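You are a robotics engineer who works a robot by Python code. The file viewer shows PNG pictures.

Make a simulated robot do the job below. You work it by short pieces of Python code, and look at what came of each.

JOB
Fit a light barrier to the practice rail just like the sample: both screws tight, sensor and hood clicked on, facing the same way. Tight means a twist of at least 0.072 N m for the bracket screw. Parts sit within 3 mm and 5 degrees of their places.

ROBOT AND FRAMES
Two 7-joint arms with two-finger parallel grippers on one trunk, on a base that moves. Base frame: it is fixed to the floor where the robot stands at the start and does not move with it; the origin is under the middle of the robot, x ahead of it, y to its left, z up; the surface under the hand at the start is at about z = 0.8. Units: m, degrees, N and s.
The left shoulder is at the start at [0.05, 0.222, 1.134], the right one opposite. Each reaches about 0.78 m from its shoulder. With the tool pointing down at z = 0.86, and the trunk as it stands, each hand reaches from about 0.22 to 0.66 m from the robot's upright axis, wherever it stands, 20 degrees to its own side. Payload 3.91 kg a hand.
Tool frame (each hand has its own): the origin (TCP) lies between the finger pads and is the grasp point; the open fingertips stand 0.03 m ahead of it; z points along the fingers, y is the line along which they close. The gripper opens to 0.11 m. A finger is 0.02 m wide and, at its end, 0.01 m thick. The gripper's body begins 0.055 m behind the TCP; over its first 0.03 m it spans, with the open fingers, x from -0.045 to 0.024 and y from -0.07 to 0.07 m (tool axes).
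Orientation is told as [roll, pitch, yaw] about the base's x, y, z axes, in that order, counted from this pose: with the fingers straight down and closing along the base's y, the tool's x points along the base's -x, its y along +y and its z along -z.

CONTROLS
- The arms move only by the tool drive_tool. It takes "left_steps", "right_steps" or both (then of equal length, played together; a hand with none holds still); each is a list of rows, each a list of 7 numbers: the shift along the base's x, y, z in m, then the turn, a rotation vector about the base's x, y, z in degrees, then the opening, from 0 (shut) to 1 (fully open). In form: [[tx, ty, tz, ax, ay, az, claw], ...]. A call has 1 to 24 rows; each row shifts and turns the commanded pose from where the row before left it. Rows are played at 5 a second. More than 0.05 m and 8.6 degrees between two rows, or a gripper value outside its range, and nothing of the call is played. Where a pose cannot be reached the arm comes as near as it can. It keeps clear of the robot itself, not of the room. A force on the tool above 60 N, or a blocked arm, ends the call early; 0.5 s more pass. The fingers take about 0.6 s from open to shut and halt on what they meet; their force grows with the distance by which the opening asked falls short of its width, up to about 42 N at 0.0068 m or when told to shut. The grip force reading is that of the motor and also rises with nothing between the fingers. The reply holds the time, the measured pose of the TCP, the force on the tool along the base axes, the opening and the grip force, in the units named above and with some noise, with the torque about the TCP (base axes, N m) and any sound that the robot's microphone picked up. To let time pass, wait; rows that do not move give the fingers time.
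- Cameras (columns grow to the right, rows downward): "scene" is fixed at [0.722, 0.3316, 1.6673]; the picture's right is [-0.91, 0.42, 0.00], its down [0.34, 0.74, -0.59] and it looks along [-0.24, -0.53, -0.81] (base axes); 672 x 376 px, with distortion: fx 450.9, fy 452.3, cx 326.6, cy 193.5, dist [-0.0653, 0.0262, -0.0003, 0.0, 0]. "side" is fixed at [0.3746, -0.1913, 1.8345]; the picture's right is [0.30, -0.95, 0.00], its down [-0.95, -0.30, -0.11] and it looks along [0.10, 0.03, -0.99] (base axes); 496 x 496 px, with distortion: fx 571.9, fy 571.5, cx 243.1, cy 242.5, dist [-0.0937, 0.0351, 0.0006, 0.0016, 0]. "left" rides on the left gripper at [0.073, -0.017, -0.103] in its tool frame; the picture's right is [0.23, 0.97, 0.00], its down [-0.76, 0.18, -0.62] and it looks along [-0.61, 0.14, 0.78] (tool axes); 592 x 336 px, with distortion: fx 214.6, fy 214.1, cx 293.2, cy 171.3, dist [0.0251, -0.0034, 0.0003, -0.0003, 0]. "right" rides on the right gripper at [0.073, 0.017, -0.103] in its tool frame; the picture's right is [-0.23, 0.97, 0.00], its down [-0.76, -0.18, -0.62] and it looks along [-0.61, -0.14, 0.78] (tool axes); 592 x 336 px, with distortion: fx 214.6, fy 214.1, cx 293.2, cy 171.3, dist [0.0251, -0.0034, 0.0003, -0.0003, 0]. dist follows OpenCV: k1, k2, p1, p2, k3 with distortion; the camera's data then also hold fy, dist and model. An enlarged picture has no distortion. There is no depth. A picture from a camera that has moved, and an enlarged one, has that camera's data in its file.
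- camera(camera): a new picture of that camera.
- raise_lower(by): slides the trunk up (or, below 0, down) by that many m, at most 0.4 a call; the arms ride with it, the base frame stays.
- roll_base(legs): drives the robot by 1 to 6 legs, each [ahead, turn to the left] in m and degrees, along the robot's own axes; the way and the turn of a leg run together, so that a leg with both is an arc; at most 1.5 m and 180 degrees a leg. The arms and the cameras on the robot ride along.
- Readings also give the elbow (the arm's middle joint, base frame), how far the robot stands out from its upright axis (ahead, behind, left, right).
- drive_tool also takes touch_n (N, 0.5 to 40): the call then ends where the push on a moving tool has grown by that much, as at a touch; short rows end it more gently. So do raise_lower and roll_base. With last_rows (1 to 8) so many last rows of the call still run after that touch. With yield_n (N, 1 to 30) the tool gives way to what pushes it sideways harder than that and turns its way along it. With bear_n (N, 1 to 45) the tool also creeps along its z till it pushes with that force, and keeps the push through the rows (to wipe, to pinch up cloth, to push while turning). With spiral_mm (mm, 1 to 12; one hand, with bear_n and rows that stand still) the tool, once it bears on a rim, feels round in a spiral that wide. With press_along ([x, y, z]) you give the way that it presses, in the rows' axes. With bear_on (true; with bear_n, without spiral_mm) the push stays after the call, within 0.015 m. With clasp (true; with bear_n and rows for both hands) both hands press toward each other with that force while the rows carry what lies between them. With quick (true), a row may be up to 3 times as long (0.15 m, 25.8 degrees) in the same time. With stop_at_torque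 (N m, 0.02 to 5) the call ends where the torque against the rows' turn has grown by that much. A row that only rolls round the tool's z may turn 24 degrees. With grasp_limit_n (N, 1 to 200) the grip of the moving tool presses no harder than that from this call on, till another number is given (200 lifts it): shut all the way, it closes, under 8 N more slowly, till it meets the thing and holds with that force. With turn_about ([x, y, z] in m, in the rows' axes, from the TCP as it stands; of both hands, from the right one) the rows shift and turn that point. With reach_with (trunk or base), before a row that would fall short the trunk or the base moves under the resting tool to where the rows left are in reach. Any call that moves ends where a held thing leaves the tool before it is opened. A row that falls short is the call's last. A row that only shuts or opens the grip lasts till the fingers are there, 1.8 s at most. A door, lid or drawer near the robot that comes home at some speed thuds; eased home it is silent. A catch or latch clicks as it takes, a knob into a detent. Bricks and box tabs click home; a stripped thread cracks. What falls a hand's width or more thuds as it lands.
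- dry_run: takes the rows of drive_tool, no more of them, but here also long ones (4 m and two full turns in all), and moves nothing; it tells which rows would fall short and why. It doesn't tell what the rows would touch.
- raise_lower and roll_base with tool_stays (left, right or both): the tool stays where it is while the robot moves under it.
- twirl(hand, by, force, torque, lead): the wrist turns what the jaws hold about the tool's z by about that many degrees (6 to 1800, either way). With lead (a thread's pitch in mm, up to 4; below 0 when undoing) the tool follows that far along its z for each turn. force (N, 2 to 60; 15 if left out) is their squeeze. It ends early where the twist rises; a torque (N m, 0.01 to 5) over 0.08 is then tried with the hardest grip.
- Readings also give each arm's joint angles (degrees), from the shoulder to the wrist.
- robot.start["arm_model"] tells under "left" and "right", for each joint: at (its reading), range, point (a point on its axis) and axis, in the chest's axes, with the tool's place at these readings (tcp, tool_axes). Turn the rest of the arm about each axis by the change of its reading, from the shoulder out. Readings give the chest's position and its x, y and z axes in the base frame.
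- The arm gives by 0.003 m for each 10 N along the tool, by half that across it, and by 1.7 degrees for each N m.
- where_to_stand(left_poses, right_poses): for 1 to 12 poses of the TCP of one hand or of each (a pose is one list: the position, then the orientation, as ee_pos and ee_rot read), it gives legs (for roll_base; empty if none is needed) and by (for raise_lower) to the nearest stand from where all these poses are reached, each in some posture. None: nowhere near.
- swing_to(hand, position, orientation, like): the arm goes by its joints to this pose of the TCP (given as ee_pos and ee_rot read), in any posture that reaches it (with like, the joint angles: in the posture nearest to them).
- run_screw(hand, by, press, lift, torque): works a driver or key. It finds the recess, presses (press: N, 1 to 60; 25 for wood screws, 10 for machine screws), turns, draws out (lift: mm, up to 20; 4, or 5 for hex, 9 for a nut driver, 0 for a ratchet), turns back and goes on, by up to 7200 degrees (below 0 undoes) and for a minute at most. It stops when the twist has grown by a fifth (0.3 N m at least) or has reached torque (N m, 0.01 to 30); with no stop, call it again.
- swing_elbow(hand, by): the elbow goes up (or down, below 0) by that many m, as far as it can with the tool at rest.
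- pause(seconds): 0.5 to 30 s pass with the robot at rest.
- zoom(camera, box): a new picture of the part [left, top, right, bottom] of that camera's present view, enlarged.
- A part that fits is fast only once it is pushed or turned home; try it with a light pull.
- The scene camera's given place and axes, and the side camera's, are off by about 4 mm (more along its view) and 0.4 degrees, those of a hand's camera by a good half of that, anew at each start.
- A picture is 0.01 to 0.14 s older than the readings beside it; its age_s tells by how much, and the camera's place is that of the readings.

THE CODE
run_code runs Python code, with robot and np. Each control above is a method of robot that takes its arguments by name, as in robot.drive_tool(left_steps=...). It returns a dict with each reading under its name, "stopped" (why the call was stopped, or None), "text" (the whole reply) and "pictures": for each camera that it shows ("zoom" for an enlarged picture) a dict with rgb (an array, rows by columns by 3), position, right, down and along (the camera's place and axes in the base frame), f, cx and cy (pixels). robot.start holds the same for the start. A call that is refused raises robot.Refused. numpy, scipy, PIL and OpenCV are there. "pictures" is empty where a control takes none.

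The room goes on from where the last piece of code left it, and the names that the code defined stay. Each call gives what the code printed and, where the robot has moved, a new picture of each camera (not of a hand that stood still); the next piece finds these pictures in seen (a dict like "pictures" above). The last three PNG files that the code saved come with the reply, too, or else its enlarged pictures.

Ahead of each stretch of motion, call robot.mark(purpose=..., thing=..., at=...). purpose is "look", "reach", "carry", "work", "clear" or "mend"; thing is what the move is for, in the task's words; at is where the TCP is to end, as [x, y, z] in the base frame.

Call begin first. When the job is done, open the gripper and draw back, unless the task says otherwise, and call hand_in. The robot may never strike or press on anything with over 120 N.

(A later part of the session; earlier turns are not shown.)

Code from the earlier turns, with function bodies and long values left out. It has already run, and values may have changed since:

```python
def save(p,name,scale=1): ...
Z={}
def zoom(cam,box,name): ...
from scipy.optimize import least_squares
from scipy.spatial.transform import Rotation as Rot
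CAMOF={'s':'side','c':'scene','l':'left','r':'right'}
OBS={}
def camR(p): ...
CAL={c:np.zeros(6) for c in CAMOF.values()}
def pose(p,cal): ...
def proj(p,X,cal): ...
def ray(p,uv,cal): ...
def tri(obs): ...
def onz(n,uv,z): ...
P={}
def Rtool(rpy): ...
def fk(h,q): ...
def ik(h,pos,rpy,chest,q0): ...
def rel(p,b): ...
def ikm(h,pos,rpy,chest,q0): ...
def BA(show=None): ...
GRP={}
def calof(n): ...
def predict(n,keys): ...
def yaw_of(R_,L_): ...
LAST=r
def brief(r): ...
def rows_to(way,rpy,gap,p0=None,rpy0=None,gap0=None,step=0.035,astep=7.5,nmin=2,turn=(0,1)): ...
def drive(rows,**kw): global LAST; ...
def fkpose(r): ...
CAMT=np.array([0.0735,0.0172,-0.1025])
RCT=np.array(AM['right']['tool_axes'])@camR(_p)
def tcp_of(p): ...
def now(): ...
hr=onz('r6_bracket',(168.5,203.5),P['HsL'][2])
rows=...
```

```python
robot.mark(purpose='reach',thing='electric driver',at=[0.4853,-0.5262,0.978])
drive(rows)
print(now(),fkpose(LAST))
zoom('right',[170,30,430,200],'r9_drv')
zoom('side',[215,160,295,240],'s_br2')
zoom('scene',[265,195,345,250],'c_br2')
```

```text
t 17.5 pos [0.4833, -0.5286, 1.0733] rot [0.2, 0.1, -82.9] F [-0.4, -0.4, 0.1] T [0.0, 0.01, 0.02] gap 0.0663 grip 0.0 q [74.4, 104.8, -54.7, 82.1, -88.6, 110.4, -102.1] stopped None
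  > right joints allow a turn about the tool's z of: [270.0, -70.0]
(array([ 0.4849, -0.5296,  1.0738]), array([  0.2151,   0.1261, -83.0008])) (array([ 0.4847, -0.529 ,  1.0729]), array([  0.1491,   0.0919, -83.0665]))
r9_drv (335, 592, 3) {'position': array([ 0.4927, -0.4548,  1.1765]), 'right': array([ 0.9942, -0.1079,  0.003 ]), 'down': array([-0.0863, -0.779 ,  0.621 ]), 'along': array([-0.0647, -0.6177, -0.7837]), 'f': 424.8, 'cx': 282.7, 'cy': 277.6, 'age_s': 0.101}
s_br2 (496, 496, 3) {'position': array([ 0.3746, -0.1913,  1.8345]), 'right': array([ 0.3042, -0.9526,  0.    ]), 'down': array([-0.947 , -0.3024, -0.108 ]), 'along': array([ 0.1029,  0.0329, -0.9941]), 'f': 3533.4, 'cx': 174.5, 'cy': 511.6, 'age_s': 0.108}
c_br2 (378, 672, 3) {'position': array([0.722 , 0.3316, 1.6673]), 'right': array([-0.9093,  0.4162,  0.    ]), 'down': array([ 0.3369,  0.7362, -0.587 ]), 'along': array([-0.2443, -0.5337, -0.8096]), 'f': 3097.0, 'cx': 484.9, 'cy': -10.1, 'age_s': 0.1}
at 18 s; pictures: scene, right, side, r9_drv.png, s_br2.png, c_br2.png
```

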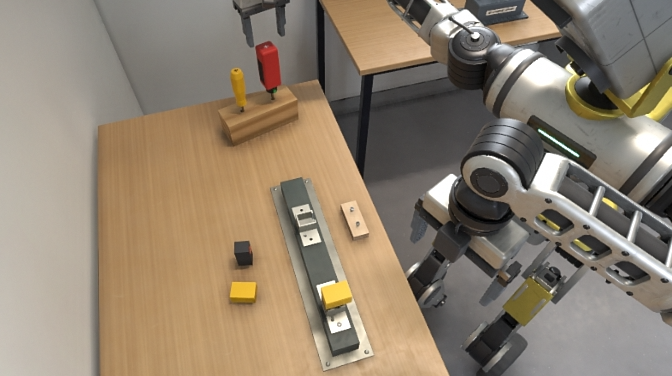

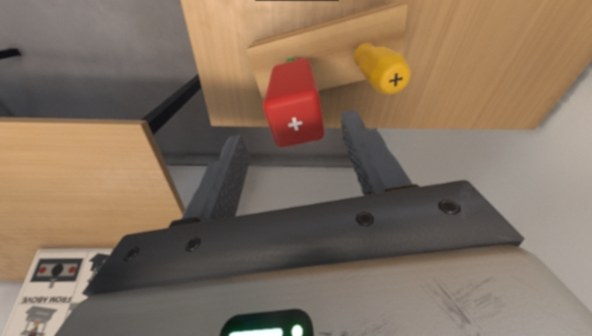

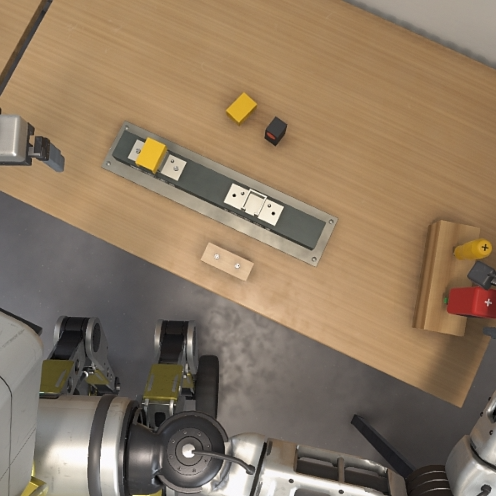

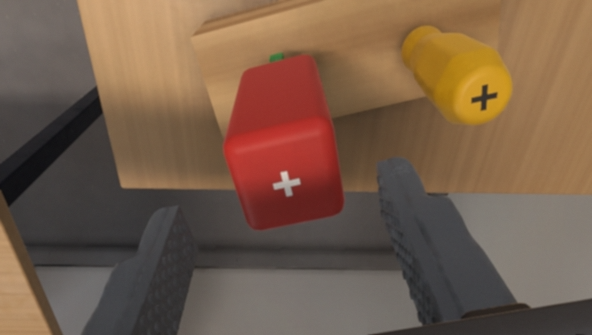

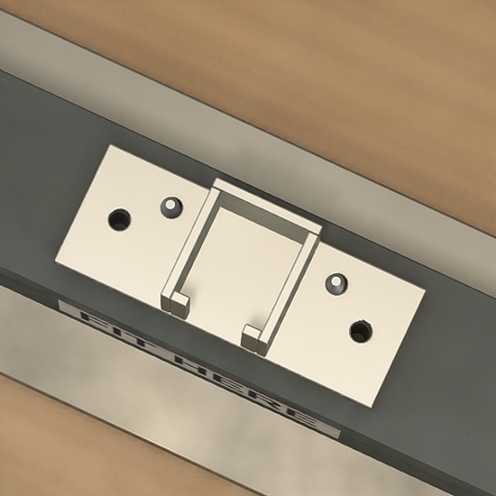

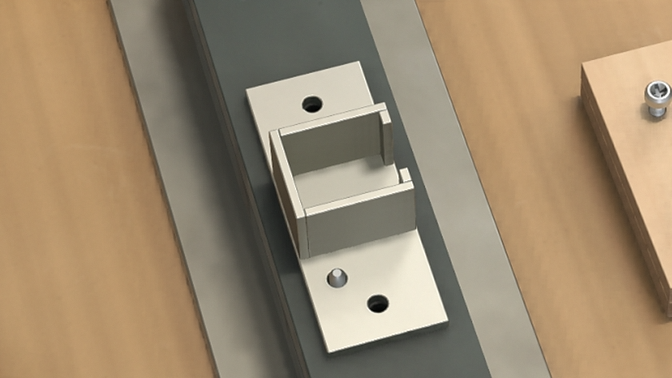

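```python
import inspect
OBS['r9_drv']=dict(eTop=(286.5,184),yTop=(484.3,97.5),wFL=(191,38))
OBS['s_br2']=dict(MsL=(119.3,219.5),MsR=(360.7,331.3),MFL=(54,261),MBL=(111,143.5),MBR=(426,289),MFR=(370,407),MtBL=(217,177),MtBR=(322,225.5))
OBS['c_br2']=dict(MsL=(378,303.5),MsR=(312,104.3),MFL=(448,319),MBL=(328,353),MBR=(246,89),MFR=(359,61),MtBL=(297,218),MtBR=(270,131.5))
def BA(show=None):
    pts={}
    for n,d in OBS.items():
        for k,uv in d.items(): pts.setdefault(k,[]).append((n,uv))
    pts={k:v for k,v in pts.items() if len({n.split('_')[0] for n,_ in v})>1}
    names=list(pts); cams=list(CAL); grp=sorted({n.split('_')[0] for n in OBS if n[0] in 'lr'})
    o=24+6*len(grp)
    x0=np.concatenate([CAL[c] for c in cams]+[np.zeros(6*len(grp))]+[tri(pts[k]) for k in names])
    sig={'side':[.003,.003,.007]+[np.radians(.3)]*3,'scene':[.003,.003,.007]+[np.radians(.3)]*3,'left':[.0016,.0016,.003]+[np.radians(.2)]*3,'right':[.0016,.0016,.003]+[np.radians(.2)]*3}
    sg=np.array([.0006]*3+[np.radians(.04)]*3)
    idx={k:i for i,k in enumerate(names)}
    def res(x,det=False):
        cal={c:x[6*i:6*i+6] for i,c in enumerate(cams)}; G=dict(zip(grp,x[24:o].reshape(-1,6))); X=x[o:].reshape(-1,3); r=[];D={}
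        for n,d in OBS.items():
            ks=[k for k in d if k in idx]
            if not ks: continue
            e=proj(Z[n],X[[idx[k] for k in ks]],cal[CAMOF[n[0]]]+G.get(n.split('_')[0],0))-np.array([d[k] for k in ks]); r.append(e.ravel()/.7); D[n]=dict(zip(ks,np.round(e,1).tolist()))
        for c in cams: r.append(cal[c]/np.array(sig[c]))
        for g in grp: r.append(G[g]/sg)
        return D if det else np.concatenate(r)
    s=least_squares(res,x0,x_scale=1e-3,loss='soft_l1',f_scale=2,max_nfev=12)
    for i,c in enumerate(cams): CAL[c]=s.x[6*i:6*i+6]
    GRP.update(zip(grp,s.x[24:o].reshape(-1,6)))
    sd=np.sqrt(np.diag(np.linalg.inv(s.jac.T@s.jac)))
    for k in names: P[k]=s.x[o+3*idx[k]:o+3+3*idx[k]]
    for i,c in enumerate(cams): print(c,np.round(CAL[c][:3]*1000,1),np.round(np.degrees(CAL[c][3:]),2),np.round(sd[6*i:6*i+3]*1000,1))
    for g in grp: print(g,np.round(GRP[g][:3]*1000,1),np.round(np.degrees(GRP[g][3:]),2))
    for k in (show or names): print(k,np.round(P[k],4),np.round(sd[o+3*idx[k]:o+3+3*idx[k]]*1000,1))
    for n,d in res(s.x,True).items():
        bad={k:v for k,v in d.items() if max(map(abs,v))>1.8}
        if bad: print(n,bad)
BA(['eTop','eHole','yTop','yHole','scL','scR','hL','hR','MsL','MsR','MtBL','MtBR'])
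zoom('right',[0,225,130,336],'r9_sheet')
```

```text
side [-0.7 -1.3 -3.9] [ 0.01  0.19 -0.15] [1.4 1.3 1.8]
scene [ 0.4  1.7 11. ] [ 0.16 -0.24 -0.17] [1.5 1.6 1.9]
left [0.2 1.9 0.1] [ 0.08 -0.09  0.09] [0.9 1.2 1.4]
right [-0.5 -0.7  0.6] [-0.31  0.18  0.11] [0.6 1.  1.4]
l [-0.2  0.8  0.2] [-0.02  0.02 -0.03]
l2 [-0.1 -0.2 -0.1] [ 0.02 -0.03  0.03]
l3 [ 0.4 -0.2 -0.1] [0.01 0.01 0.01]
r [ 0.5 -0.1 -0.1] [0.02 0.03 0.01]
r2 [-0.8 -0.2 -0.5] [-0.01  0.01 -0.02]
r3 [0.2 0.1 0.4] [-0.   -0.03  0.  ]
r4 [0.4 0.4 0.4] [-0.01  0.    0.01]
r6 [ 0.1 -0.1 -0.3] [ 0.  0. -0.]
r9 [-0.6 -0.1  0.1] [-0.01 -0.01 -0.  ]
eTop [ 0.486  -0.5276  1.0266] [0.7 0.8 1.9]
eHole [ 0.4866 -0.5265  0.8704] [0.7 0.8 1.8]
yTop [ 0.5682 -0.5134  0.9971] [0.7 0.7 1.7]
yHole [ 0.5708 -0.5172  0.8702] [0.8 1.4 2.2]
scL [ 0.443  -0.1235  0.83  ] [0.7 0.6 1.7]
scR [ 0.4379 -0.1631  0.8301] [0.6 0.6 1.7]
hL [ 0.5543 -0.1195  0.8408] [0.7 0.7 1.7]
hR [ 0.5447 -0.1949  0.8405] [0.7 0.6 1.7]
MsL [ 0.5544 -0.1198  0.8447] [0.8 0.7 1.8]
MsR [ 0.5448 -0.1952  0.8448] [0.7 0.7 1.8]
MtBL [ 0.5698 -0.1437  0.8688] [0.7 0.7 1.7]
MtBR [ 0.5656 -0.1757  0.869 ] [0.7 0.7 1.7]
r2_sens {'oFR': [1.4, 2.3]}
r9_sheet (335, 592, 3) {'position': array([ 0.4927, -0.4548,  1.1765]), 'right': array([ 0.9942, -0.1079,  0.003 ]), 'down': array([-0.0863, -0.779 ,  0.621 ]), 'along': array([-0.0647, -0.6177, -0.7837]), 'f': 657.9, 'cx': 918.1, 'cy': -159.3, 'age_s': 0.101}
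at 18 s; pictures: r9_sheet.png
```

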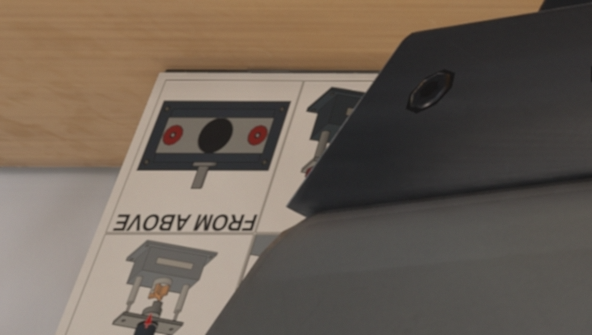

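```python
print(now())
zoom('right',[170,30,430,200],'r10_drv')
print(predict('r10_drv',['eTop','yTop']))
```

```text
(array([ 0.4849, -0.5296,  1.0738]), array([  0.2151,   0.1261, -83.0008]))
r10_drv (335, 592, 3) {'position': array([ 0.4927, -0.4548,  1.1765]), 'right': array([ 0.9942, -0.1079,  0.003 ]), 'down': array([-0.0863, -0.779 ,  0.621 ]), 'along': array([-0.0647, -0.6177, -0.7837]), 'f': 424.8, 'cx': 282.7, 'cy': 277.6, 'age_s': 0.101}
{'eTop': (284.7, 183.4), 'yTop': (482.8, 97.4)}
at 18 s; pictures: r10_drv.png
```

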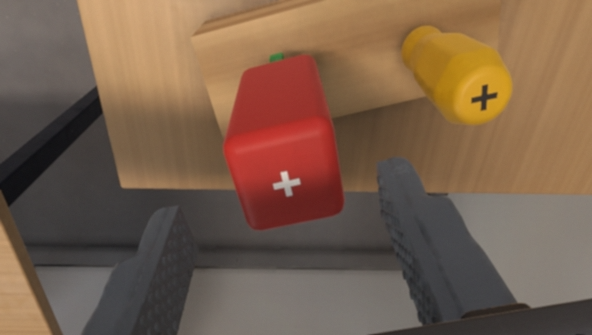

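```python
def est():
    a,ra=now(); b,rb=fkpose(LAST); c=np.array(LAST['right_ee_pos'])
    return (a+2*b+c)/4,(ra+rb)/2
rows=rows_to([0.4862,-0.5273,0.979],[0,0,-83],0.068,p0=[0.4848,-0.5274,1.074],rpy0=[0.1,0.05,-83],step=0.025)
drive(rows+[[0,0,0,0,0,0,rows[-1][6]]])
print(now(),fkpose(LAST),est())
zoom('right',[130,60,470,252],'r10_drv')
zoom('scene',[225,20,315,110],'c_ed2')
```

```text
t 19.2 pos [0.4837, -0.5254, 0.98] rot [0.1, 0.0, -82.9] F [0.8, 0.3, -0.3] T [-0.01, 0.0, -0.03] gap 0.0663 grip 0.2 q [68.7, 109.4, -71.0, 88.1, -83.0, 89.0, -101.2] stopped None
  > right joints allow a turn about the tool's z of: [270.0, -70.0]
(array([ 0.4845, -0.5259,  0.9775]), array([  0.1285,   0.0759, -82.8282])) (array([ 0.4832, -0.5264,  0.9798]), array([  0.0582,   0.0208, -82.959 ])) (array([ 0.4837, -0.526 ,  0.9793]), array([  0.0933,   0.0484, -82.8936]))
r10_drv (335, 592, 3) {'position': array([ 0.4922, -0.451 ,  1.0801]), 'right': array([ 0.9945, -0.1049,  0.0017]), 'down': array([-0.0831, -0.7786,  0.622 ]), 'along': array([-0.0639, -0.6187, -0.783 ]), 'f': 374.9, 'cx': 284.2, 'cy': 193.8, 'age_s': 0.119}
c_ed2 (378, 672, 3) {'position': array([0.722 , 0.3316, 1.6673]), 'right': array([-0.9093,  0.4162,  0.    ]), 'down': array([ 0.3369,  0.7362, -0.587 ]), 'along': array([-0.2443, -0.5337, -0.8096]), 'f': 1859.4, 'cx': 571.8, 'cy': 721.4, 'age_s': 0.118}
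at 19 s; pictures: scene, right, side, r10_drv.png, c_ed2.png
```

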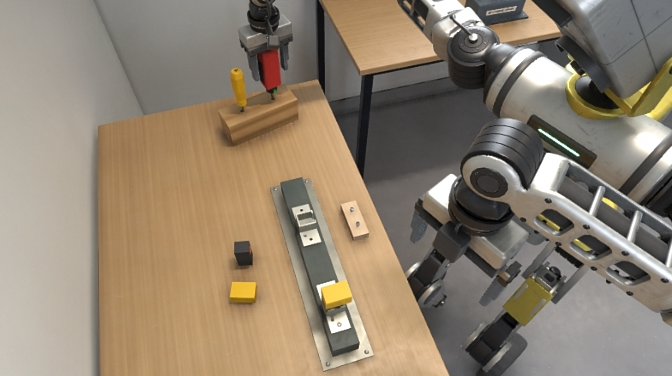

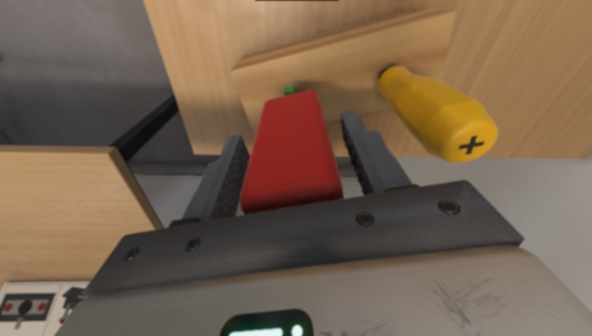

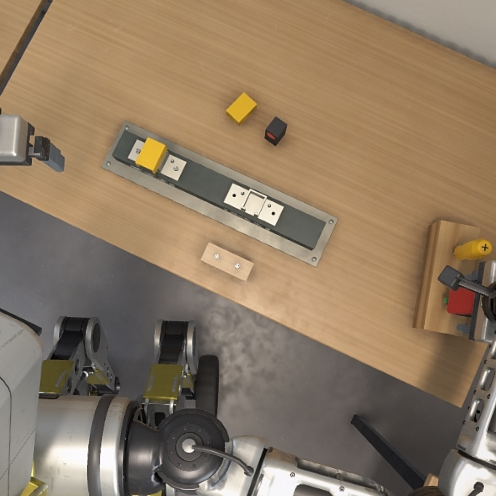

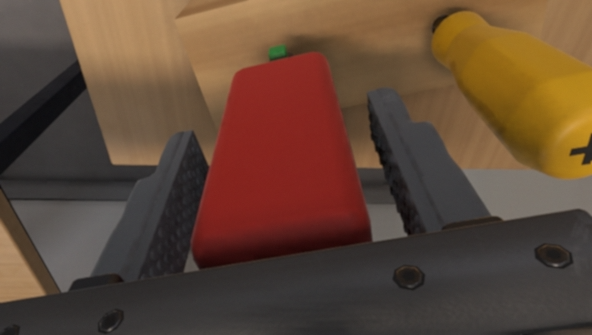

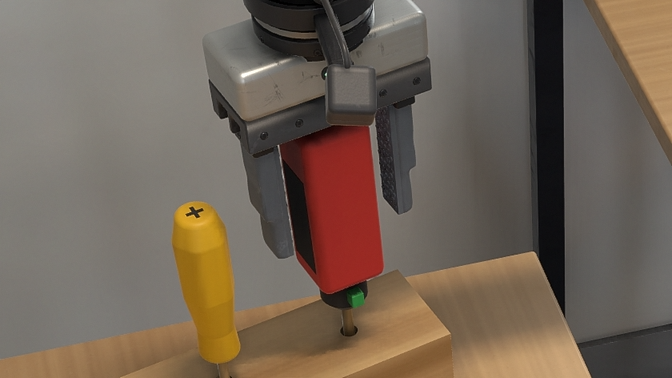

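```python
def toolray(n,uv):
    p=Z[n]; c=CAL['right']; o=CAMT+RCT@c[:3]; d=RCT@Rot.from_rotvec(c[3:]).as_matrix()@np.array([(uv[0]-p['cx'])/p['f'],(uv[1]-p['cy'])/p['f'],1]); return o,d
def toolpt(n,uv,ax,val):
    o,d=toolray(n,uv); return o+d*(val-o[ax])/d[ax]
print('fingertips',toolpt('r10_drv',(193,131),0,.01),toolpt('r10_drv',(367,92),0,.01))
print('body edges',toolpt('r10_drv',(198,215),0,.0185),toolpt('r10_drv',(365,200),0,.017),toolpt('r10_drv',(232,82),0,.0185),toolpt('r10_drv',(328,65),0,.017))
drive([[0.0023,-0.0011,0,0,0,0,0.056/0.11],[0,0,0,0,0,0,0.052/0.11],[0,0,0,0,0,0,0],[0,0,0,0,0,0,0]],grasp_limit_n=200)
print(now(),fkpose(LAST),est())
zoom('right',[130,60,470,252],'r11_drv')
zoom('scene',[225,20,315,110],'c_ed3')
```

```text
fingertips [ 0.01   -0.0349  0.0298] [0.01  0.034 0.031]
body edges [ 0.0185 -0.0177 -0.0333] [ 0.017   0.0223 -0.0369] [ 0.0185 -0.018   0.0493] [0.017  0.022  0.0477]
t 20.4 pos [0.4876, -0.5254, 0.9801] rot [0.0, 0.0, -83.1] F [-1.1, 0.5, 0.3] T [0.0, 0.01, -0.03] gap 0.0419 grip 42.0 q [68.5, 108.7, -70.4, 87.2, -83.2, 89.5, -101.4] stopped None
  > right_mean force: [-0.26, -0.01, 0.21]
  > right joints allow a turn about the tool's z of: [270.0, -70.0]
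(array([ 0.4872, -0.5269,  0.9801]), array([ -0.0099,   0.0451, -82.8693])) (array([ 0.4864, -0.5272,  0.9811]), array([ -0.0167,   0.0197, -82.9266])) (array([ 0.4869, -0.5267,  0.9806]), array([ -0.0133,   0.0324, -82.8979]))
r11_drv (335, 592, 3) {'position': array([ 0.4952, -0.4519,  1.0827]), 'right': array([ 0.9945, -0.1056, -0.0005]), 'down': array([-0.0822, -0.778 ,  0.6228]), 'along': array([-0.0662, -0.6193, -0.7823]), 'f': 374.9, 'cx': 284.2, 'cy': 193.8, 'age_s': 0.124}
c_ed3 (378, 672, 3) {'position': array([0.722 , 0.3316, 1.6673]), 'right': array([-0.9093,  0.4162,  0.    ]), 'down': array([ 0.3369,  0.7362, -0.587 ]), 'along': array([-0.2443, -0.5337, -0.8096]), 'f': 1859.4, 'cx': 571.8, 'cy': 721.4, 'age_s': 0.123}
at 20 s; pictures: scene, right, side, r11_drv.png, c_ed3.png
```

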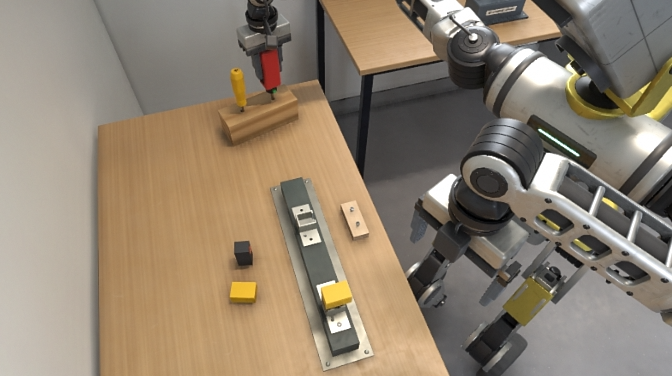

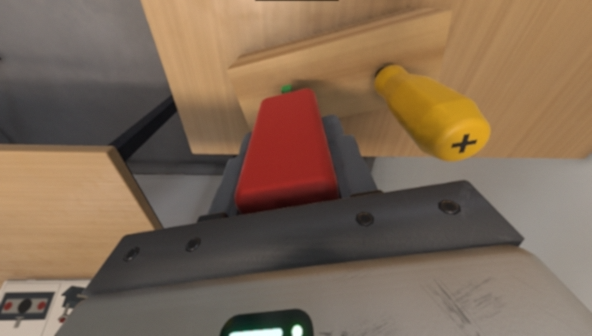

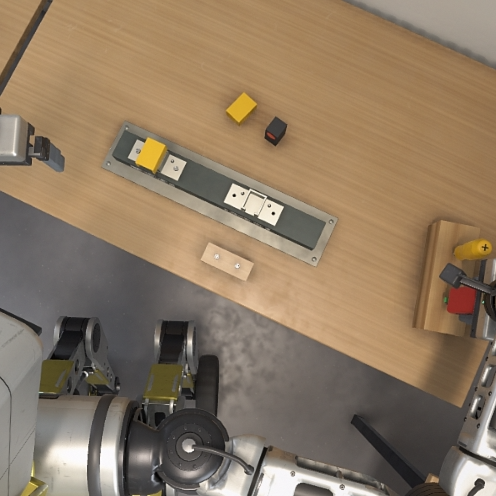

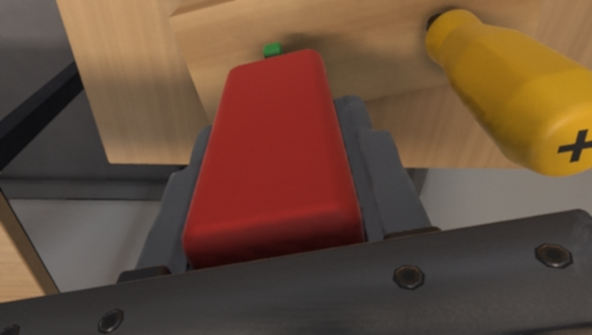

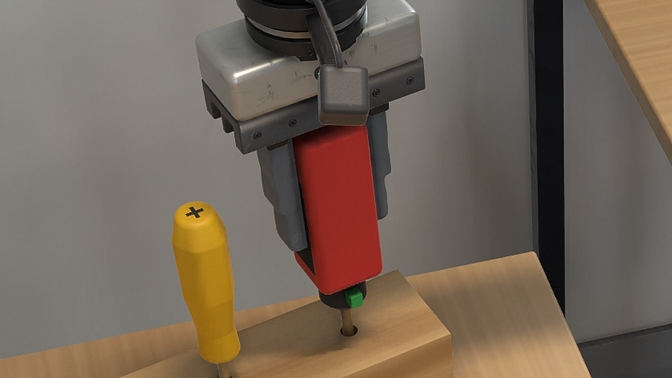

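```python
GRASP=est()
robot.mark(purpose='carry',thing='electric driver',at=[0.438,-0.163,0.99])
rows=rows_to([0,0,0.078],[0,0,-83],0,p0=[0,0,0],rpy0=[0,0,-83],step=0.025)
drive(rows)
print(now(),fkpose(LAST),est()); E_lift=est()
zoom('right',[220,50,370,135],'r12_drv')
zoom('scene',[240,50,300,110],'c_ed4')
zoom('side',[415,270,485,340],'s_ed4')
```

```text
t 22.3 pos [0.49, -0.5292, 1.0574] rot [0.1, 0.0, -83.0] F [0.2, -0.7, -3.3] T [-0.01, 0.02, -0.01] gap 0.0419 grip 41.9 q [69.4, 105.8, -55.1, 82.6, -86.3, 105.4, -102.0] stopped None
  > right joints allow a turn about the tool's z of: [270.0, -70.0]
(array([ 0.4893, -0.5297,  1.0572]), array([  0.0132,  -0.0002, -82.9357])) (array([ 0.4904, -0.5285,  1.0572]), array([  0.1478,   0.0033, -82.9682])) (array([ 0.49  , -0.529 ,  1.0573]), array([  0.0805,   0.0015, -82.952 ]))
r12_drv (335, 592, 3) {'position': array([ 0.4973, -0.4546,  1.1597]), 'right': array([ 0.9943, -0.1067,  0.    ]), 'down': array([-0.0835, -0.7775,  0.6234]), 'along': array([-0.0665, -0.6198, -0.7819]), 'f': 849.6, 'cx': 288.7, 'cy': 478.0, 'age_s': 0.115}
c_ed4 (378, 672, 3) {'position': array([0.722 , 0.3316, 1.6673]), 'right': array([-0.9093,  0.4162,  0.    ]), 'down': array([ 0.3369,  0.7362, -0.587 ]), 'along': array([-0.2443, -0.5337, -0.8096]), 'f': 2799.5, 'cx': 689.7, 'cy': 895.3, 'age_s': 0.115}
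s_ed4 (496, 496, 3) {'position': array([ 0.3746, -0.1913,  1.8345]), 'right': array([ 0.3042, -0.9526,  0.    ]), 'down': array([-0.947 , -0.3024, -0.108 ]), 'along': array([ 0.1029,  0.0329, -0.9941]), 'f': 3898.6, 'cx': -1180.5, 'cy': -184.8, 'age_s': 0.123}
at 22 s; pictures: scene, right, side, r12_drv.png, c_ed4.png, s_ed4.png
```

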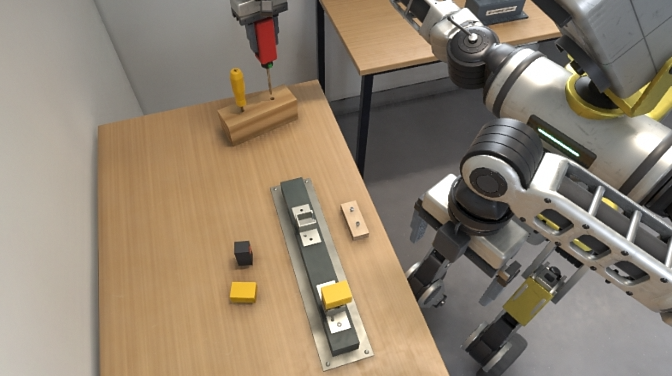

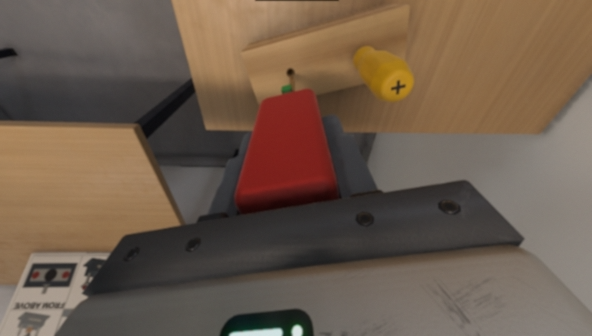

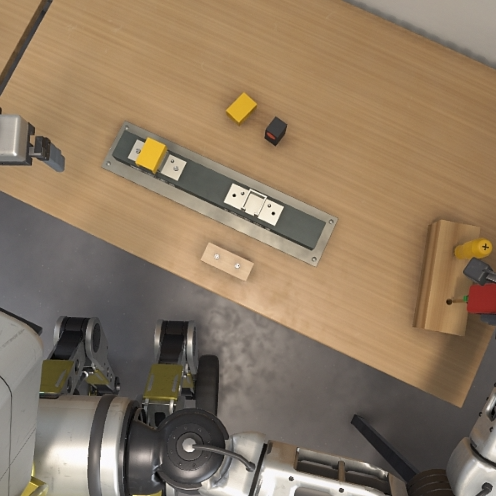

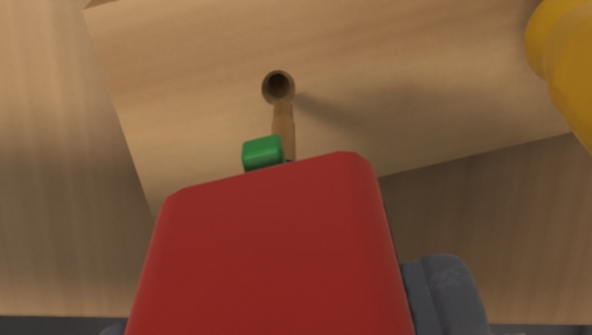

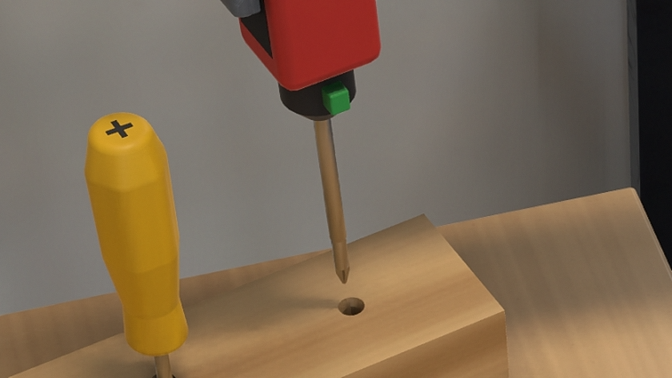

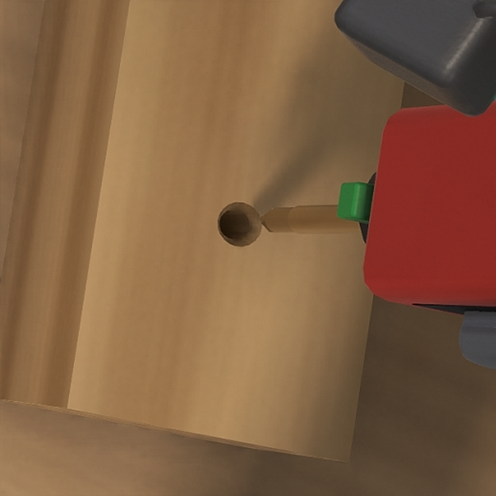

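```python
OBS['c_ed4']=dict(tip1=(344.5,283.5),eHole=(351.5,306),yTop=(119.5,129),bar1=(339.5,101))
OBS['s_ed4']=dict(tip1=(260.5,220),eHole=(240,224),bar1=(345.5,200.5))
OBS['r12_drv']=dict(eHole=(278.3,87),wFL=(82,11))
for n in('r2_drv','r3_drv','r_ed','c_drivers'):
    OBS[n].pop('yHole',None)
BA(['tip1','bar1','eHole','eTop','scL','scR','hL','hR'])
Rt=Rtool(E_lift[1]); print('tip in tool',Rt.T@(P['tip1']-E_lift[0]))
print(predict('r12_drv',['tip1','bar1']))
t,Rt2=tcp_of(Z['r12_drv']); t=t+camR(Z['r12_drv'])@GRP['r12'][:3]; print(t,Rt2.T@(P['tip1']-t))
```

```text
side [-0.2 -1.8 -3.9] [-0.01  0.15 -0.14] [1.4 1.3 1.8]
scene [ 1.3  1.5 11.6] [ 0.15 -0.28 -0.1 ] [1.5 1.6 1.8]
left [0.4 1.8 0.2] [ 0.05 -0.12  0.11] [0.8 1.2 1.4]
right [-0.6 -0.6  0.5] [-0.28  0.2   0.12] [0.6 1.  1.3]
l [-0.1  0.7  0.2] [-0.02  0.02 -0.04]
l2 [-0.1 -0.2 -0.1] [ 0.02 -0.03  0.03]
l3 [ 0.3 -0.2 -0.1] [0.01 0.01 0.01]
r [ 0.4 -0.1 -0. ] [0.01 0.02 0.01]
r12 [ 0.1  0.  -0.1] [ 0.   -0.    0.01]
r2 [-0.8 -0.1 -0.5] [-0.02  0.   -0.01]
r3 [0.1 0.  0.4] [ 0.01 -0.02  0.  ]
r4 [0.4 0.3 0.3] [-0.01  0.    0.01]
r6 [ 0.2 -0.1 -0.3] [ 0.  0. -0.]
r9 [-0.6 -0.1  0.2] [-0.01 -0.   -0.  ]
tip1 [ 0.4885 -0.5269  0.8828] [0.6 0.7 1.9]
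bar1 [ 0.486  -0.5067  0.9872] [0.6 0.6 1.8]
eHole [ 0.487  -0.5264  0.8707] [0.6 0.6 1.8]
eTop [ 0.4859 -0.5276  1.0265] [0.6 0.7 1.9]
scL [ 0.443  -0.1234  0.8299] [0.6 0.6 1.7]
scR [ 0.4379 -0.163   0.83  ] [0.6 0.5 1.7]
hL [ 0.5542 -0.1194  0.8408] [0.7 0.6 1.7]
hR [ 0.5446 -0.1948  0.8405] [0.6 0.6 1.7]
r2_sens {'oFR': [1.3, 2.4]}
c_ed4 {'bar1': [1.9, 0.3]}
tip in tool [ 0.0022 -0.0015  0.1744]
{'tip1': (283.4, 99.2), 'bar1': (259.2, 141.3)}
[ 0.4894 -0.5296  1.0573] [ 0.0028 -0.0006  0.1745]
at 22 s; pictures: none, as the robot has not moved
```

```python
TIP=np.array([0.0025,-0.001,0.1745]); YAW=-7
def tcp_for_tip(x,yaw=None): return np.array(x)-Rtool([0,0,YAW if yaw is None else yaw])@TIP
tgt=tcp_for_tip(P['scR']+[0,0,0.009]); print(tgt)
CMD=np.array([0.4878,-0.5278,1.058])
robot.mark(purpose='reach',thing='first screw',at=[float(x) for x in tgt])
rows=rows_to([[tgt[0],tgt[1]-0.01,1.062],tgt],[0,0,YAW],0,p0=CMD,rpy0=[0,0,-83],step=0.047,astep=8.3,turn=(0,.95))
print(len(rows),robot.dry_run(right_steps=rows)['text'])
Z0=[0,0,0,0,0,0,0]
drive(rows+[Z0]*2)
print(now(),fkpose(LAST),est())
zoom('right',[245,48,335,99],'r13_tip')
zoom('scene',[325,185,381,235],'c_tip13')
zoom('side',[197,232,257,292],'s_tip13')
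```

```text
[ 0.4405 -0.1623  1.0135]
12 every row is in reach
t 25.2 pos [0.4418, -0.1628, 1.0129] rot [-0.1, -0.1, -6.9] F [0.3, 0.0, -3.1] T [-0.03, 0.02, 0.02] gap 0.0419 grip 41.7 q [75.2, 72.5, -57.1, 134.6, -79.9, 106.4, -94.8] stopped None
  > right_mean force: [0.2, 0.04, -3.61]
  > right joints allow a turn about the tool's z of: [260.0, -70.0]
(array([ 0.4421, -0.1618,  1.0124]), array([ 0.0003, -0.122 , -6.9413])) (array([ 0.443 , -0.1627,  1.0136]), array([-0.0101, -0.124 , -6.9002])) (array([ 0.4425, -0.1625,  1.0131]), array([-0.0049, -0.123 , -6.9207]))
r13_tip (335, 592, 3) {'position': array([ 0.371 , -0.1358,  1.1147]), 'right': array([0.3442, 0.9389, 0.0003]), 'down': array([ 0.7328, -0.2688,  0.625 ]), 'along': array([ 0.5869, -0.2149, -0.7806]), 'f': 1416.4, 'cx': 316.8, 'cy': 810.5, 'age_s': 0.112}
c_tip13 (378, 672, 3) {'position': array([0.722 , 0.3316, 1.6673]), 'right': array([-0.9093,  0.4162,  0.    ]), 'down': array([ 0.3369,  0.7362, -0.587 ]), 'along': array([-0.2443, -0.5337, -0.8096]), 'f': 3411.4, 'cx': 136.1, 'cy': 64.2, 'age_s': 0.111}
s_tip13 (496, 496, 3) {'position': array([ 0.3746, -0.1913,  1.8345]), 'right': array([ 0.3042, -0.9526,  0.    ]), 'down': array([-0.947 , -0.3024, -0.108 ]), 'along': array([ 0.1029,  0.0329, -0.9941]), 'f': 4714.5, 'cx': 381.0, 'cy': 86.6, 'age_s': 0.119}
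at 25 s; pictures: scene, right, side, r13_tip.png, c_tip13.png, s_tip13.png
```

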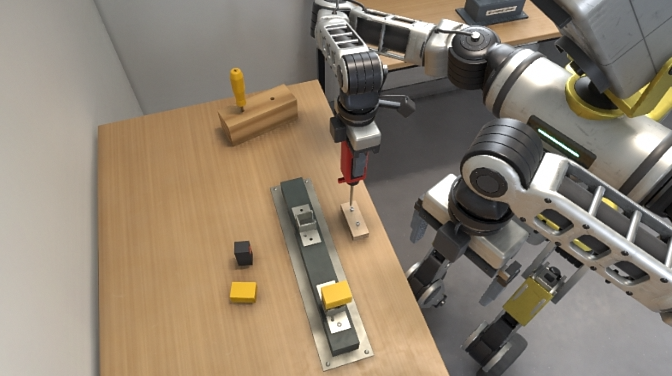

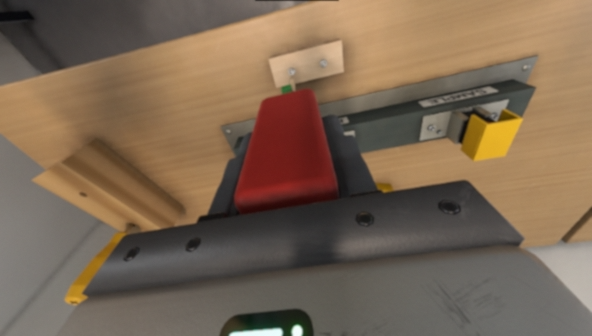

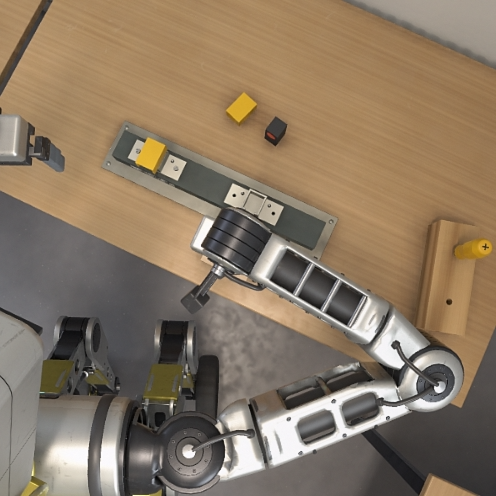

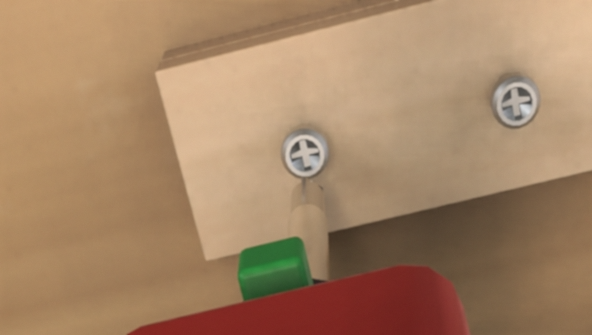

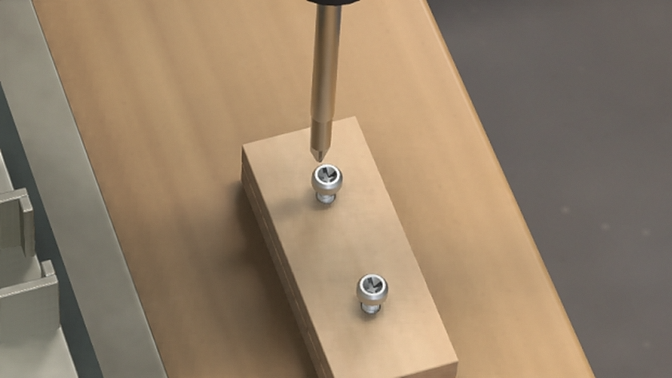

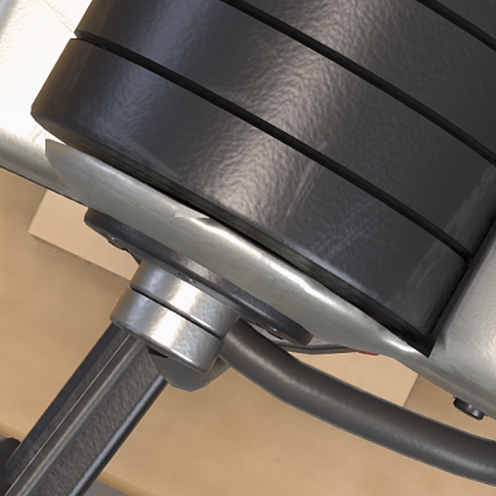

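```python
OBS['r13_tip']=dict(scR=(304.7,156),scL=(515.3,103.7),kFR=(155,71),kBR=(205,260),tip2=(305.5,181))
OBS['c_tip13']=dict(scR=(327,175.5),scL=(372.3,286),tip2=(319,162.5))
BA(['tip2','scR','scL','hL','hR'])
print('tip - screw',P['tip2']-P['scR'])
E=est(); print('tip in tool',Rtool(E[1]).T@(P['tip2']-E[0]))
zoom('right',[410,85,540,165],'r13_sample')
```

```text
side [-0.4 -1.7 -4.2] [-0.01  0.16 -0.12] [1.4 1.3 1.8]
scene [ 1.3  1.6 11.3] [ 0.14 -0.27 -0.08] [1.5 1.6 1.8]
left [0.6 1.9 0.1] [ 0.05 -0.13  0.12] [0.8 1.2 1.4]
right [-0.7 -0.6  0.5] [-0.29  0.19  0.12] [0.6 1.  1.3]
l [-0.1  0.7  0.1] [-0.02  0.02 -0.03]
l2 [-0.1 -0.2 -0.1] [ 0.02 -0.03  0.03]
l3 [ 0.3 -0.2 -0.1] [0.01 0.01 0.01]
r [ 0.6 -0.2 -0.2] [0.02 0.02 0.01]
r12 [ 0.1  0.  -0.1] [ 0.   -0.    0.01]
r13 [-0.6  0.6  0.2] [-0.02 -0.   -0.02]
r2 [-0.7 -0.2 -0.6] [-0.01  0.   -0.01]
r3 [ 0.2 -0.1  0.4] [ 0.01 -0.02  0.01]
r4 [0.5 0.2 0.4] [-0.01  0.    0.01]
r6 [ 0.4 -0.3 -0.3] [ 0.01  0.01 -0.  ]
r9 [-0.6 -0.1  0.2] [-0.01 -0.   -0.  ]
tip2 [ 0.4404 -0.1636  0.8374] [0.6 0.5 1.7]
scR [ 0.4379 -0.1629  0.83  ] [0.6 0.5 1.7]
scL [ 0.4429 -0.1234  0.8299] [0.6 0.6 1.7]
hL [ 0.5543 -0.1194  0.8407] [0.7 0.6 1.7]
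hR [ 0.5446 -0.1948  0.8404] [0.6 0.6 1.7]
r2_sens {'oFR': [1.3, 2.4]}
c_ed4 {'bar1': [1.9, 0.3]}
tip - screw [ 0.0025 -0.0007  0.0074]
tip in tool [ 0.0023 -0.0014  0.1757]
r13_sample (335, 592, 3) {'position': array([ 0.371 , -0.1358,  1.1147]), 'right': array([0.3442, 0.9389, 0.0003]), 'down': array([ 0.7328, -0.2688,  0.625 ]), 'along': array([ 0.5869, -0.2149, -0.7806]), 'f': 903.9, 'cx': -454.7, 'cy': 360.9, 'age_s': 0.112}
at 25 s; pictures: r13_sample.png
```

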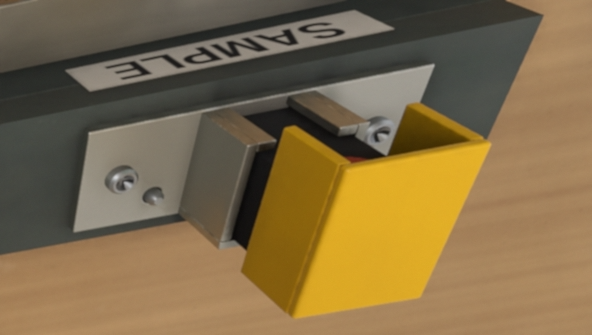

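```python
drive([[-0.0025,0.0007,-0.0025,0,0,0,0],Z0])
print(now(),fkpose(LAST),est())
zoom('right',[245,48,335,99],'r14_tip')
zoom('scene',[325,185,381,235],'c_tip14')
```

```text
t 25.7 pos [0.4394, -0.1616, 1.0098] rot [-0.1, -0.1, -6.8] F [-0.8, -0.3, -2.3] T [-0.02, 0.01, 0.01] gap 0.0419 grip 42.0 q [74.7, 72.6, -57.3, 135.3, -80.3, 105.9, -94.2] stopped None
  > right joints allow a turn about the tool's z of: [260.0, -80.0]
(array([ 0.44  , -0.1616,  1.0095]), array([-0.0164, -0.0164, -6.8974])) (array([ 0.4404, -0.1617,  1.0101]), array([-0.0238, -0.1249, -7.029 ])) (array([ 0.4401, -0.1617,  1.0099]), array([-0.0201, -0.0707, -6.9632]))
r14_tip (335, 592, 3) {'position': array([ 0.3691, -0.1357,  1.112 ]), 'right': array([ 0.3435,  0.9392, -0.0004]), 'down': array([ 0.7342, -0.2682,  0.6237]), 'along': array([ 0.5856, -0.2145, -0.7817]), 'f': 1416.4, 'cx': 316.8, 'cy': 810.5, 'age_s': 0.114}
c_tip14 (378, 672, 3) {'position': array([0.722 , 0.3316, 1.6673]), 'right': array([-0.9093,  0.4162,  0.    ]), 'down': array([ 0.3369,  0.7362, -0.587 ]), 'along': array([-0.2443, -0.5337, -0.8096]), 'f': 3411.4, 'cx': 136.1, 'cy': 64.2, 'age_s': 0.113}
at 26 s; pictures: scene, right, side, r14_tip.png, c_tip14.png
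```

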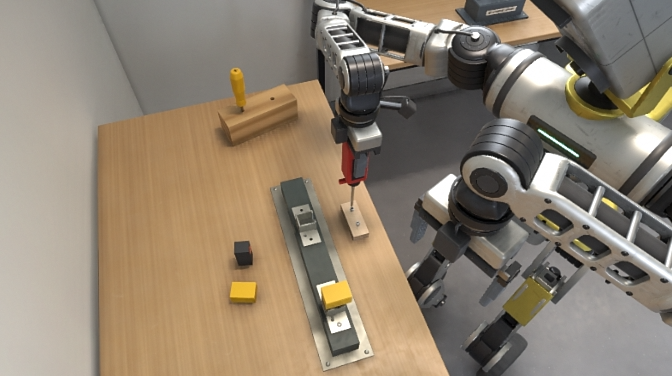

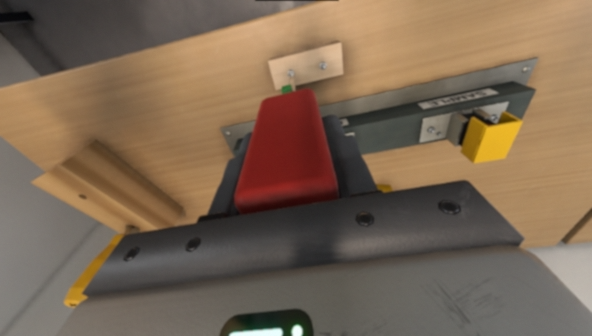

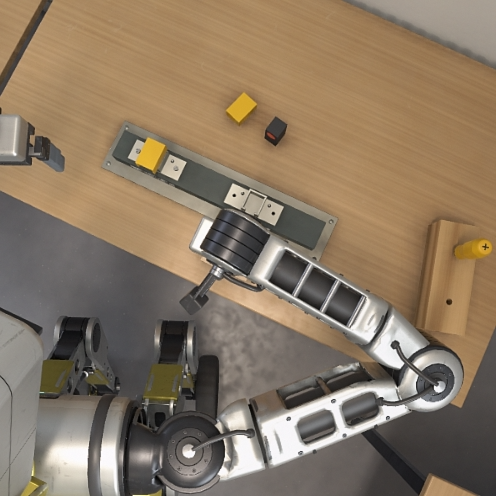

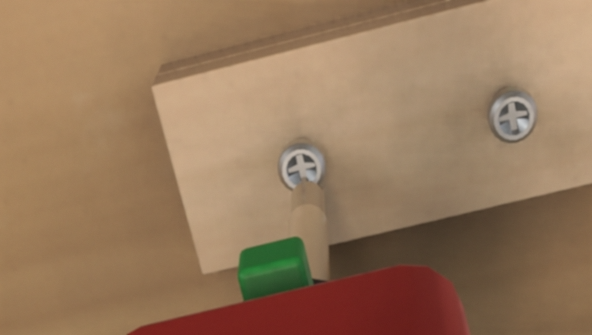

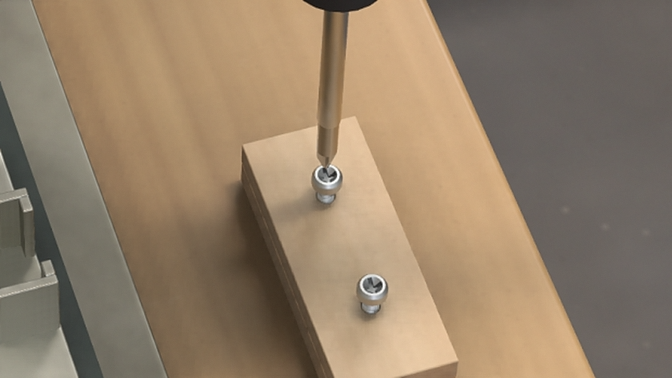

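```python
robot.mark(purpose='work',thing='first screw',at=[0.440,-0.162,1.022])
LAST=robot.run_screw(hand='right',by=360,press=5,lift=20); brief(LAST)
print(est())
zoom('right',[245,48,335,99],'r15_tip')
zoom('scene',[325,180,381,230],'c_tip15')
```

```text
t 117.8 pos [0.4407, -0.1595, 1.0046] rot [0.1, -0.4, -72.9] F [0.7, -0.3, -3.3] T [0.0, -0.02, 0.0] gap 0.0419 grip 42.4 q [71.2, 71.9, -54.8, 135.5, -81.7, 106.5, -28.1] stopped the bit has found no recess
  > turned: 0.0
  > stopped: the bit has found no recess
(array([ 0.4406, -0.1608,  1.0046]), array([  0.0255,  -0.3261, -72.8397]))
r15_tip (335, 592, 3) {'position': array([ 0.4351, -0.0857,  1.107 ]), 'right': array([0.9975, 0.0699, 0.0029]), 'down': array([ 0.0527, -0.777 ,  0.6273]), 'along': array([ 0.0462, -0.6256, -0.7788]), 'f': 1416.4, 'cx': 316.8, 'cy': 810.5, 'age_s': 0.123}
c_tip15 (378, 672, 3) {'position': array([0.722 , 0.3316, 1.6673]), 'right': array([-0.9093,  0.4162,  0.    ]), 'down': array([ 0.3369,  0.7362, -0.587 ]), 'along': array([-0.2443, -0.5337, -0.8096]), 'f': 3411.4, 'cx': 136.1, 'cy': 101.9, 'age_s': 0.122}
at 118 s; pictures: scene, right, side, r15_tip.png, c_tip15.png
```

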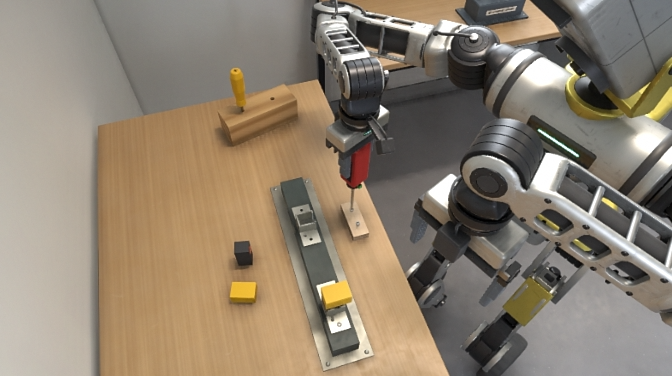

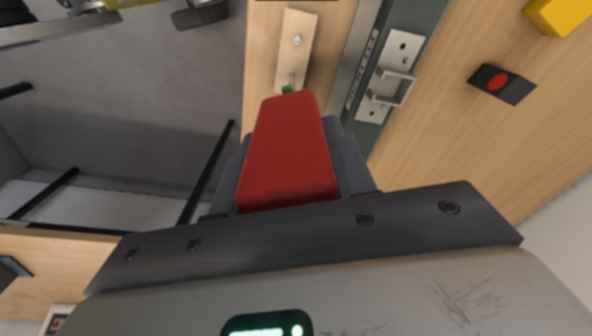

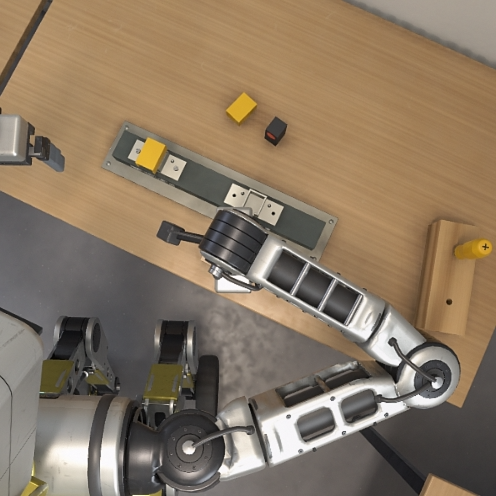

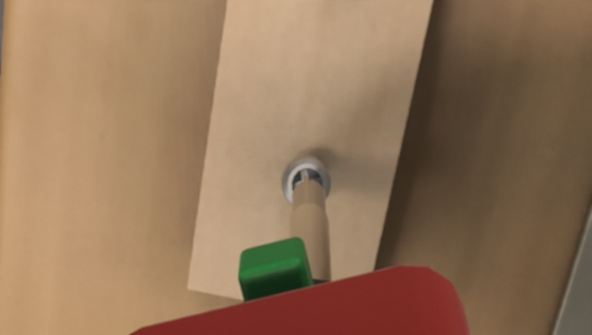

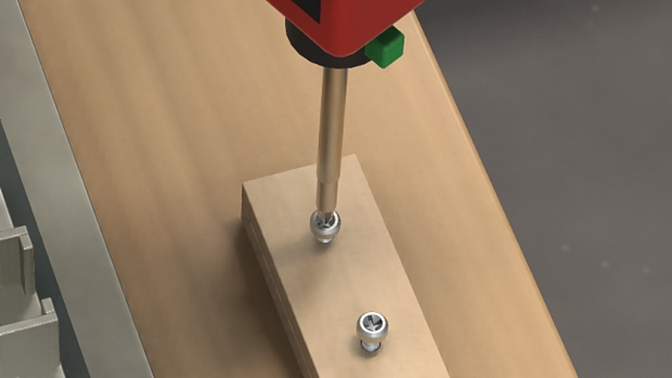

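```python
print(LAST['text'])
zoom('scene',[338,198,370,230],'c_tip15b')
zoom('right',[272,28,318,88],'r15_tipb')
zoom('right',[277,64,307,86],'r15_tipc')
print(predict('c_tip15b',['scR','scL']),predict('r15_tipb',['scR','scL']),predict('r15_tipc',['scR','scL']),predict('r15_tip',['kFR','scR']))
```

```text
time_s: 117.8
left_ee_pos: [0.4602, 0.147, 1.1469]
left_ee_rot: [0.0, 0.0, 16.1]
left_contact_force: [-1.0, -0.6, -0.4]
left_wrist_torque: [0.01, 0.0, -0.01]
left_finger_gap: 0.1099
left_finger_force: 0.1
left_joint angles: [115.4, 16.9, -84.3, 87.4, -65.7, 103.4, -105.3]
left_elbow: [0.3001, 0.3741, 1.2608]
right_ee_pos: [0.4407, -0.1595, 1.0046]
right_ee_rot: [0.1, -0.4, -72.9]
right_contact_force: [0.7, -0.3, -3.3]
right_wrist_torque: [0.0, -0.02, 0.0]
right_finger_gap: 0.0419
right_finger_force: 42.4
right_joint angles: [71.2, 71.9, -54.8, 135.5, -81.7, 106.5, -28.1]
right_elbow: [0.369, -0.4278, 1.1103]
trunk travel left (down, up): [-0.377, 0.106]
robot x, y, heading: [0.0816, 0.0134, 15.9]
stands out: [0.448, 0.293, 0.35, 0.567]
chest position: [0.0805, 0.0105, 1.1354]
chest axes: [[0.9611, 0.2761, -0.0001], [-0.2761, 0.9611, 0.0002], [0.0001, -0.0001, 1.0]]
turned: 0.0
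stopped: the bit has found no recess
c_tip15b (378, 672, 3) {'position': array([0.722 , 0.3316, 1.6673]), 'right': array([-0.9093,  0.4162,  0.    ]), 'down': array([ 0.3369,  0.7362, -0.587 ]), 'along': array([-0.2443, -0.5337, -0.8096]), 'f': 5328.1, 'cx': 11.6, 'cy': -52.9, 'age_s': 0.122}
r15_tipb (335, 592, 3) {'position': array([ 0.4351, -0.0857,  1.107 ]), 'right': array([0.9975, 0.0699, 0.0029]), 'down': array([ 0.0527, -0.777 ,  0.6273]), 'along': array([ 0.0462, -0.6256, -0.7788]), 'f': 1215.2, 'cx': 285.5, 'cy': 805.5, 'age_s': 0.123}
r15_tipc (335, 592, 3) {'position': array([ 0.4351, -0.0857,  1.107 ]), 'right': array([0.9975, 0.0699, 0.0029]), 'down': array([ 0.0527, -0.777 ,  0.6273]), 'along': array([ 0.0462, -0.6256, -0.7788]), 'f': 3304.2, 'cx': 314.1, 'cy': 1646.6, 'age_s': 0.123}
{'scR': (309.7, 121.3), 'scL': (380.4, 293.7)} {'scR': (267.9, 277.3), 'scL': (305.9, 67.8)} {'scR': (266.2, 210.4), 'scL': (369.6, -359.2)} {'kFR': (185.6, 287.8), 'scR': (296.3, 194.9)}
at 118 s; pictures: c_tip15b.png, r15_tipb.png, r15_tipc.png
```

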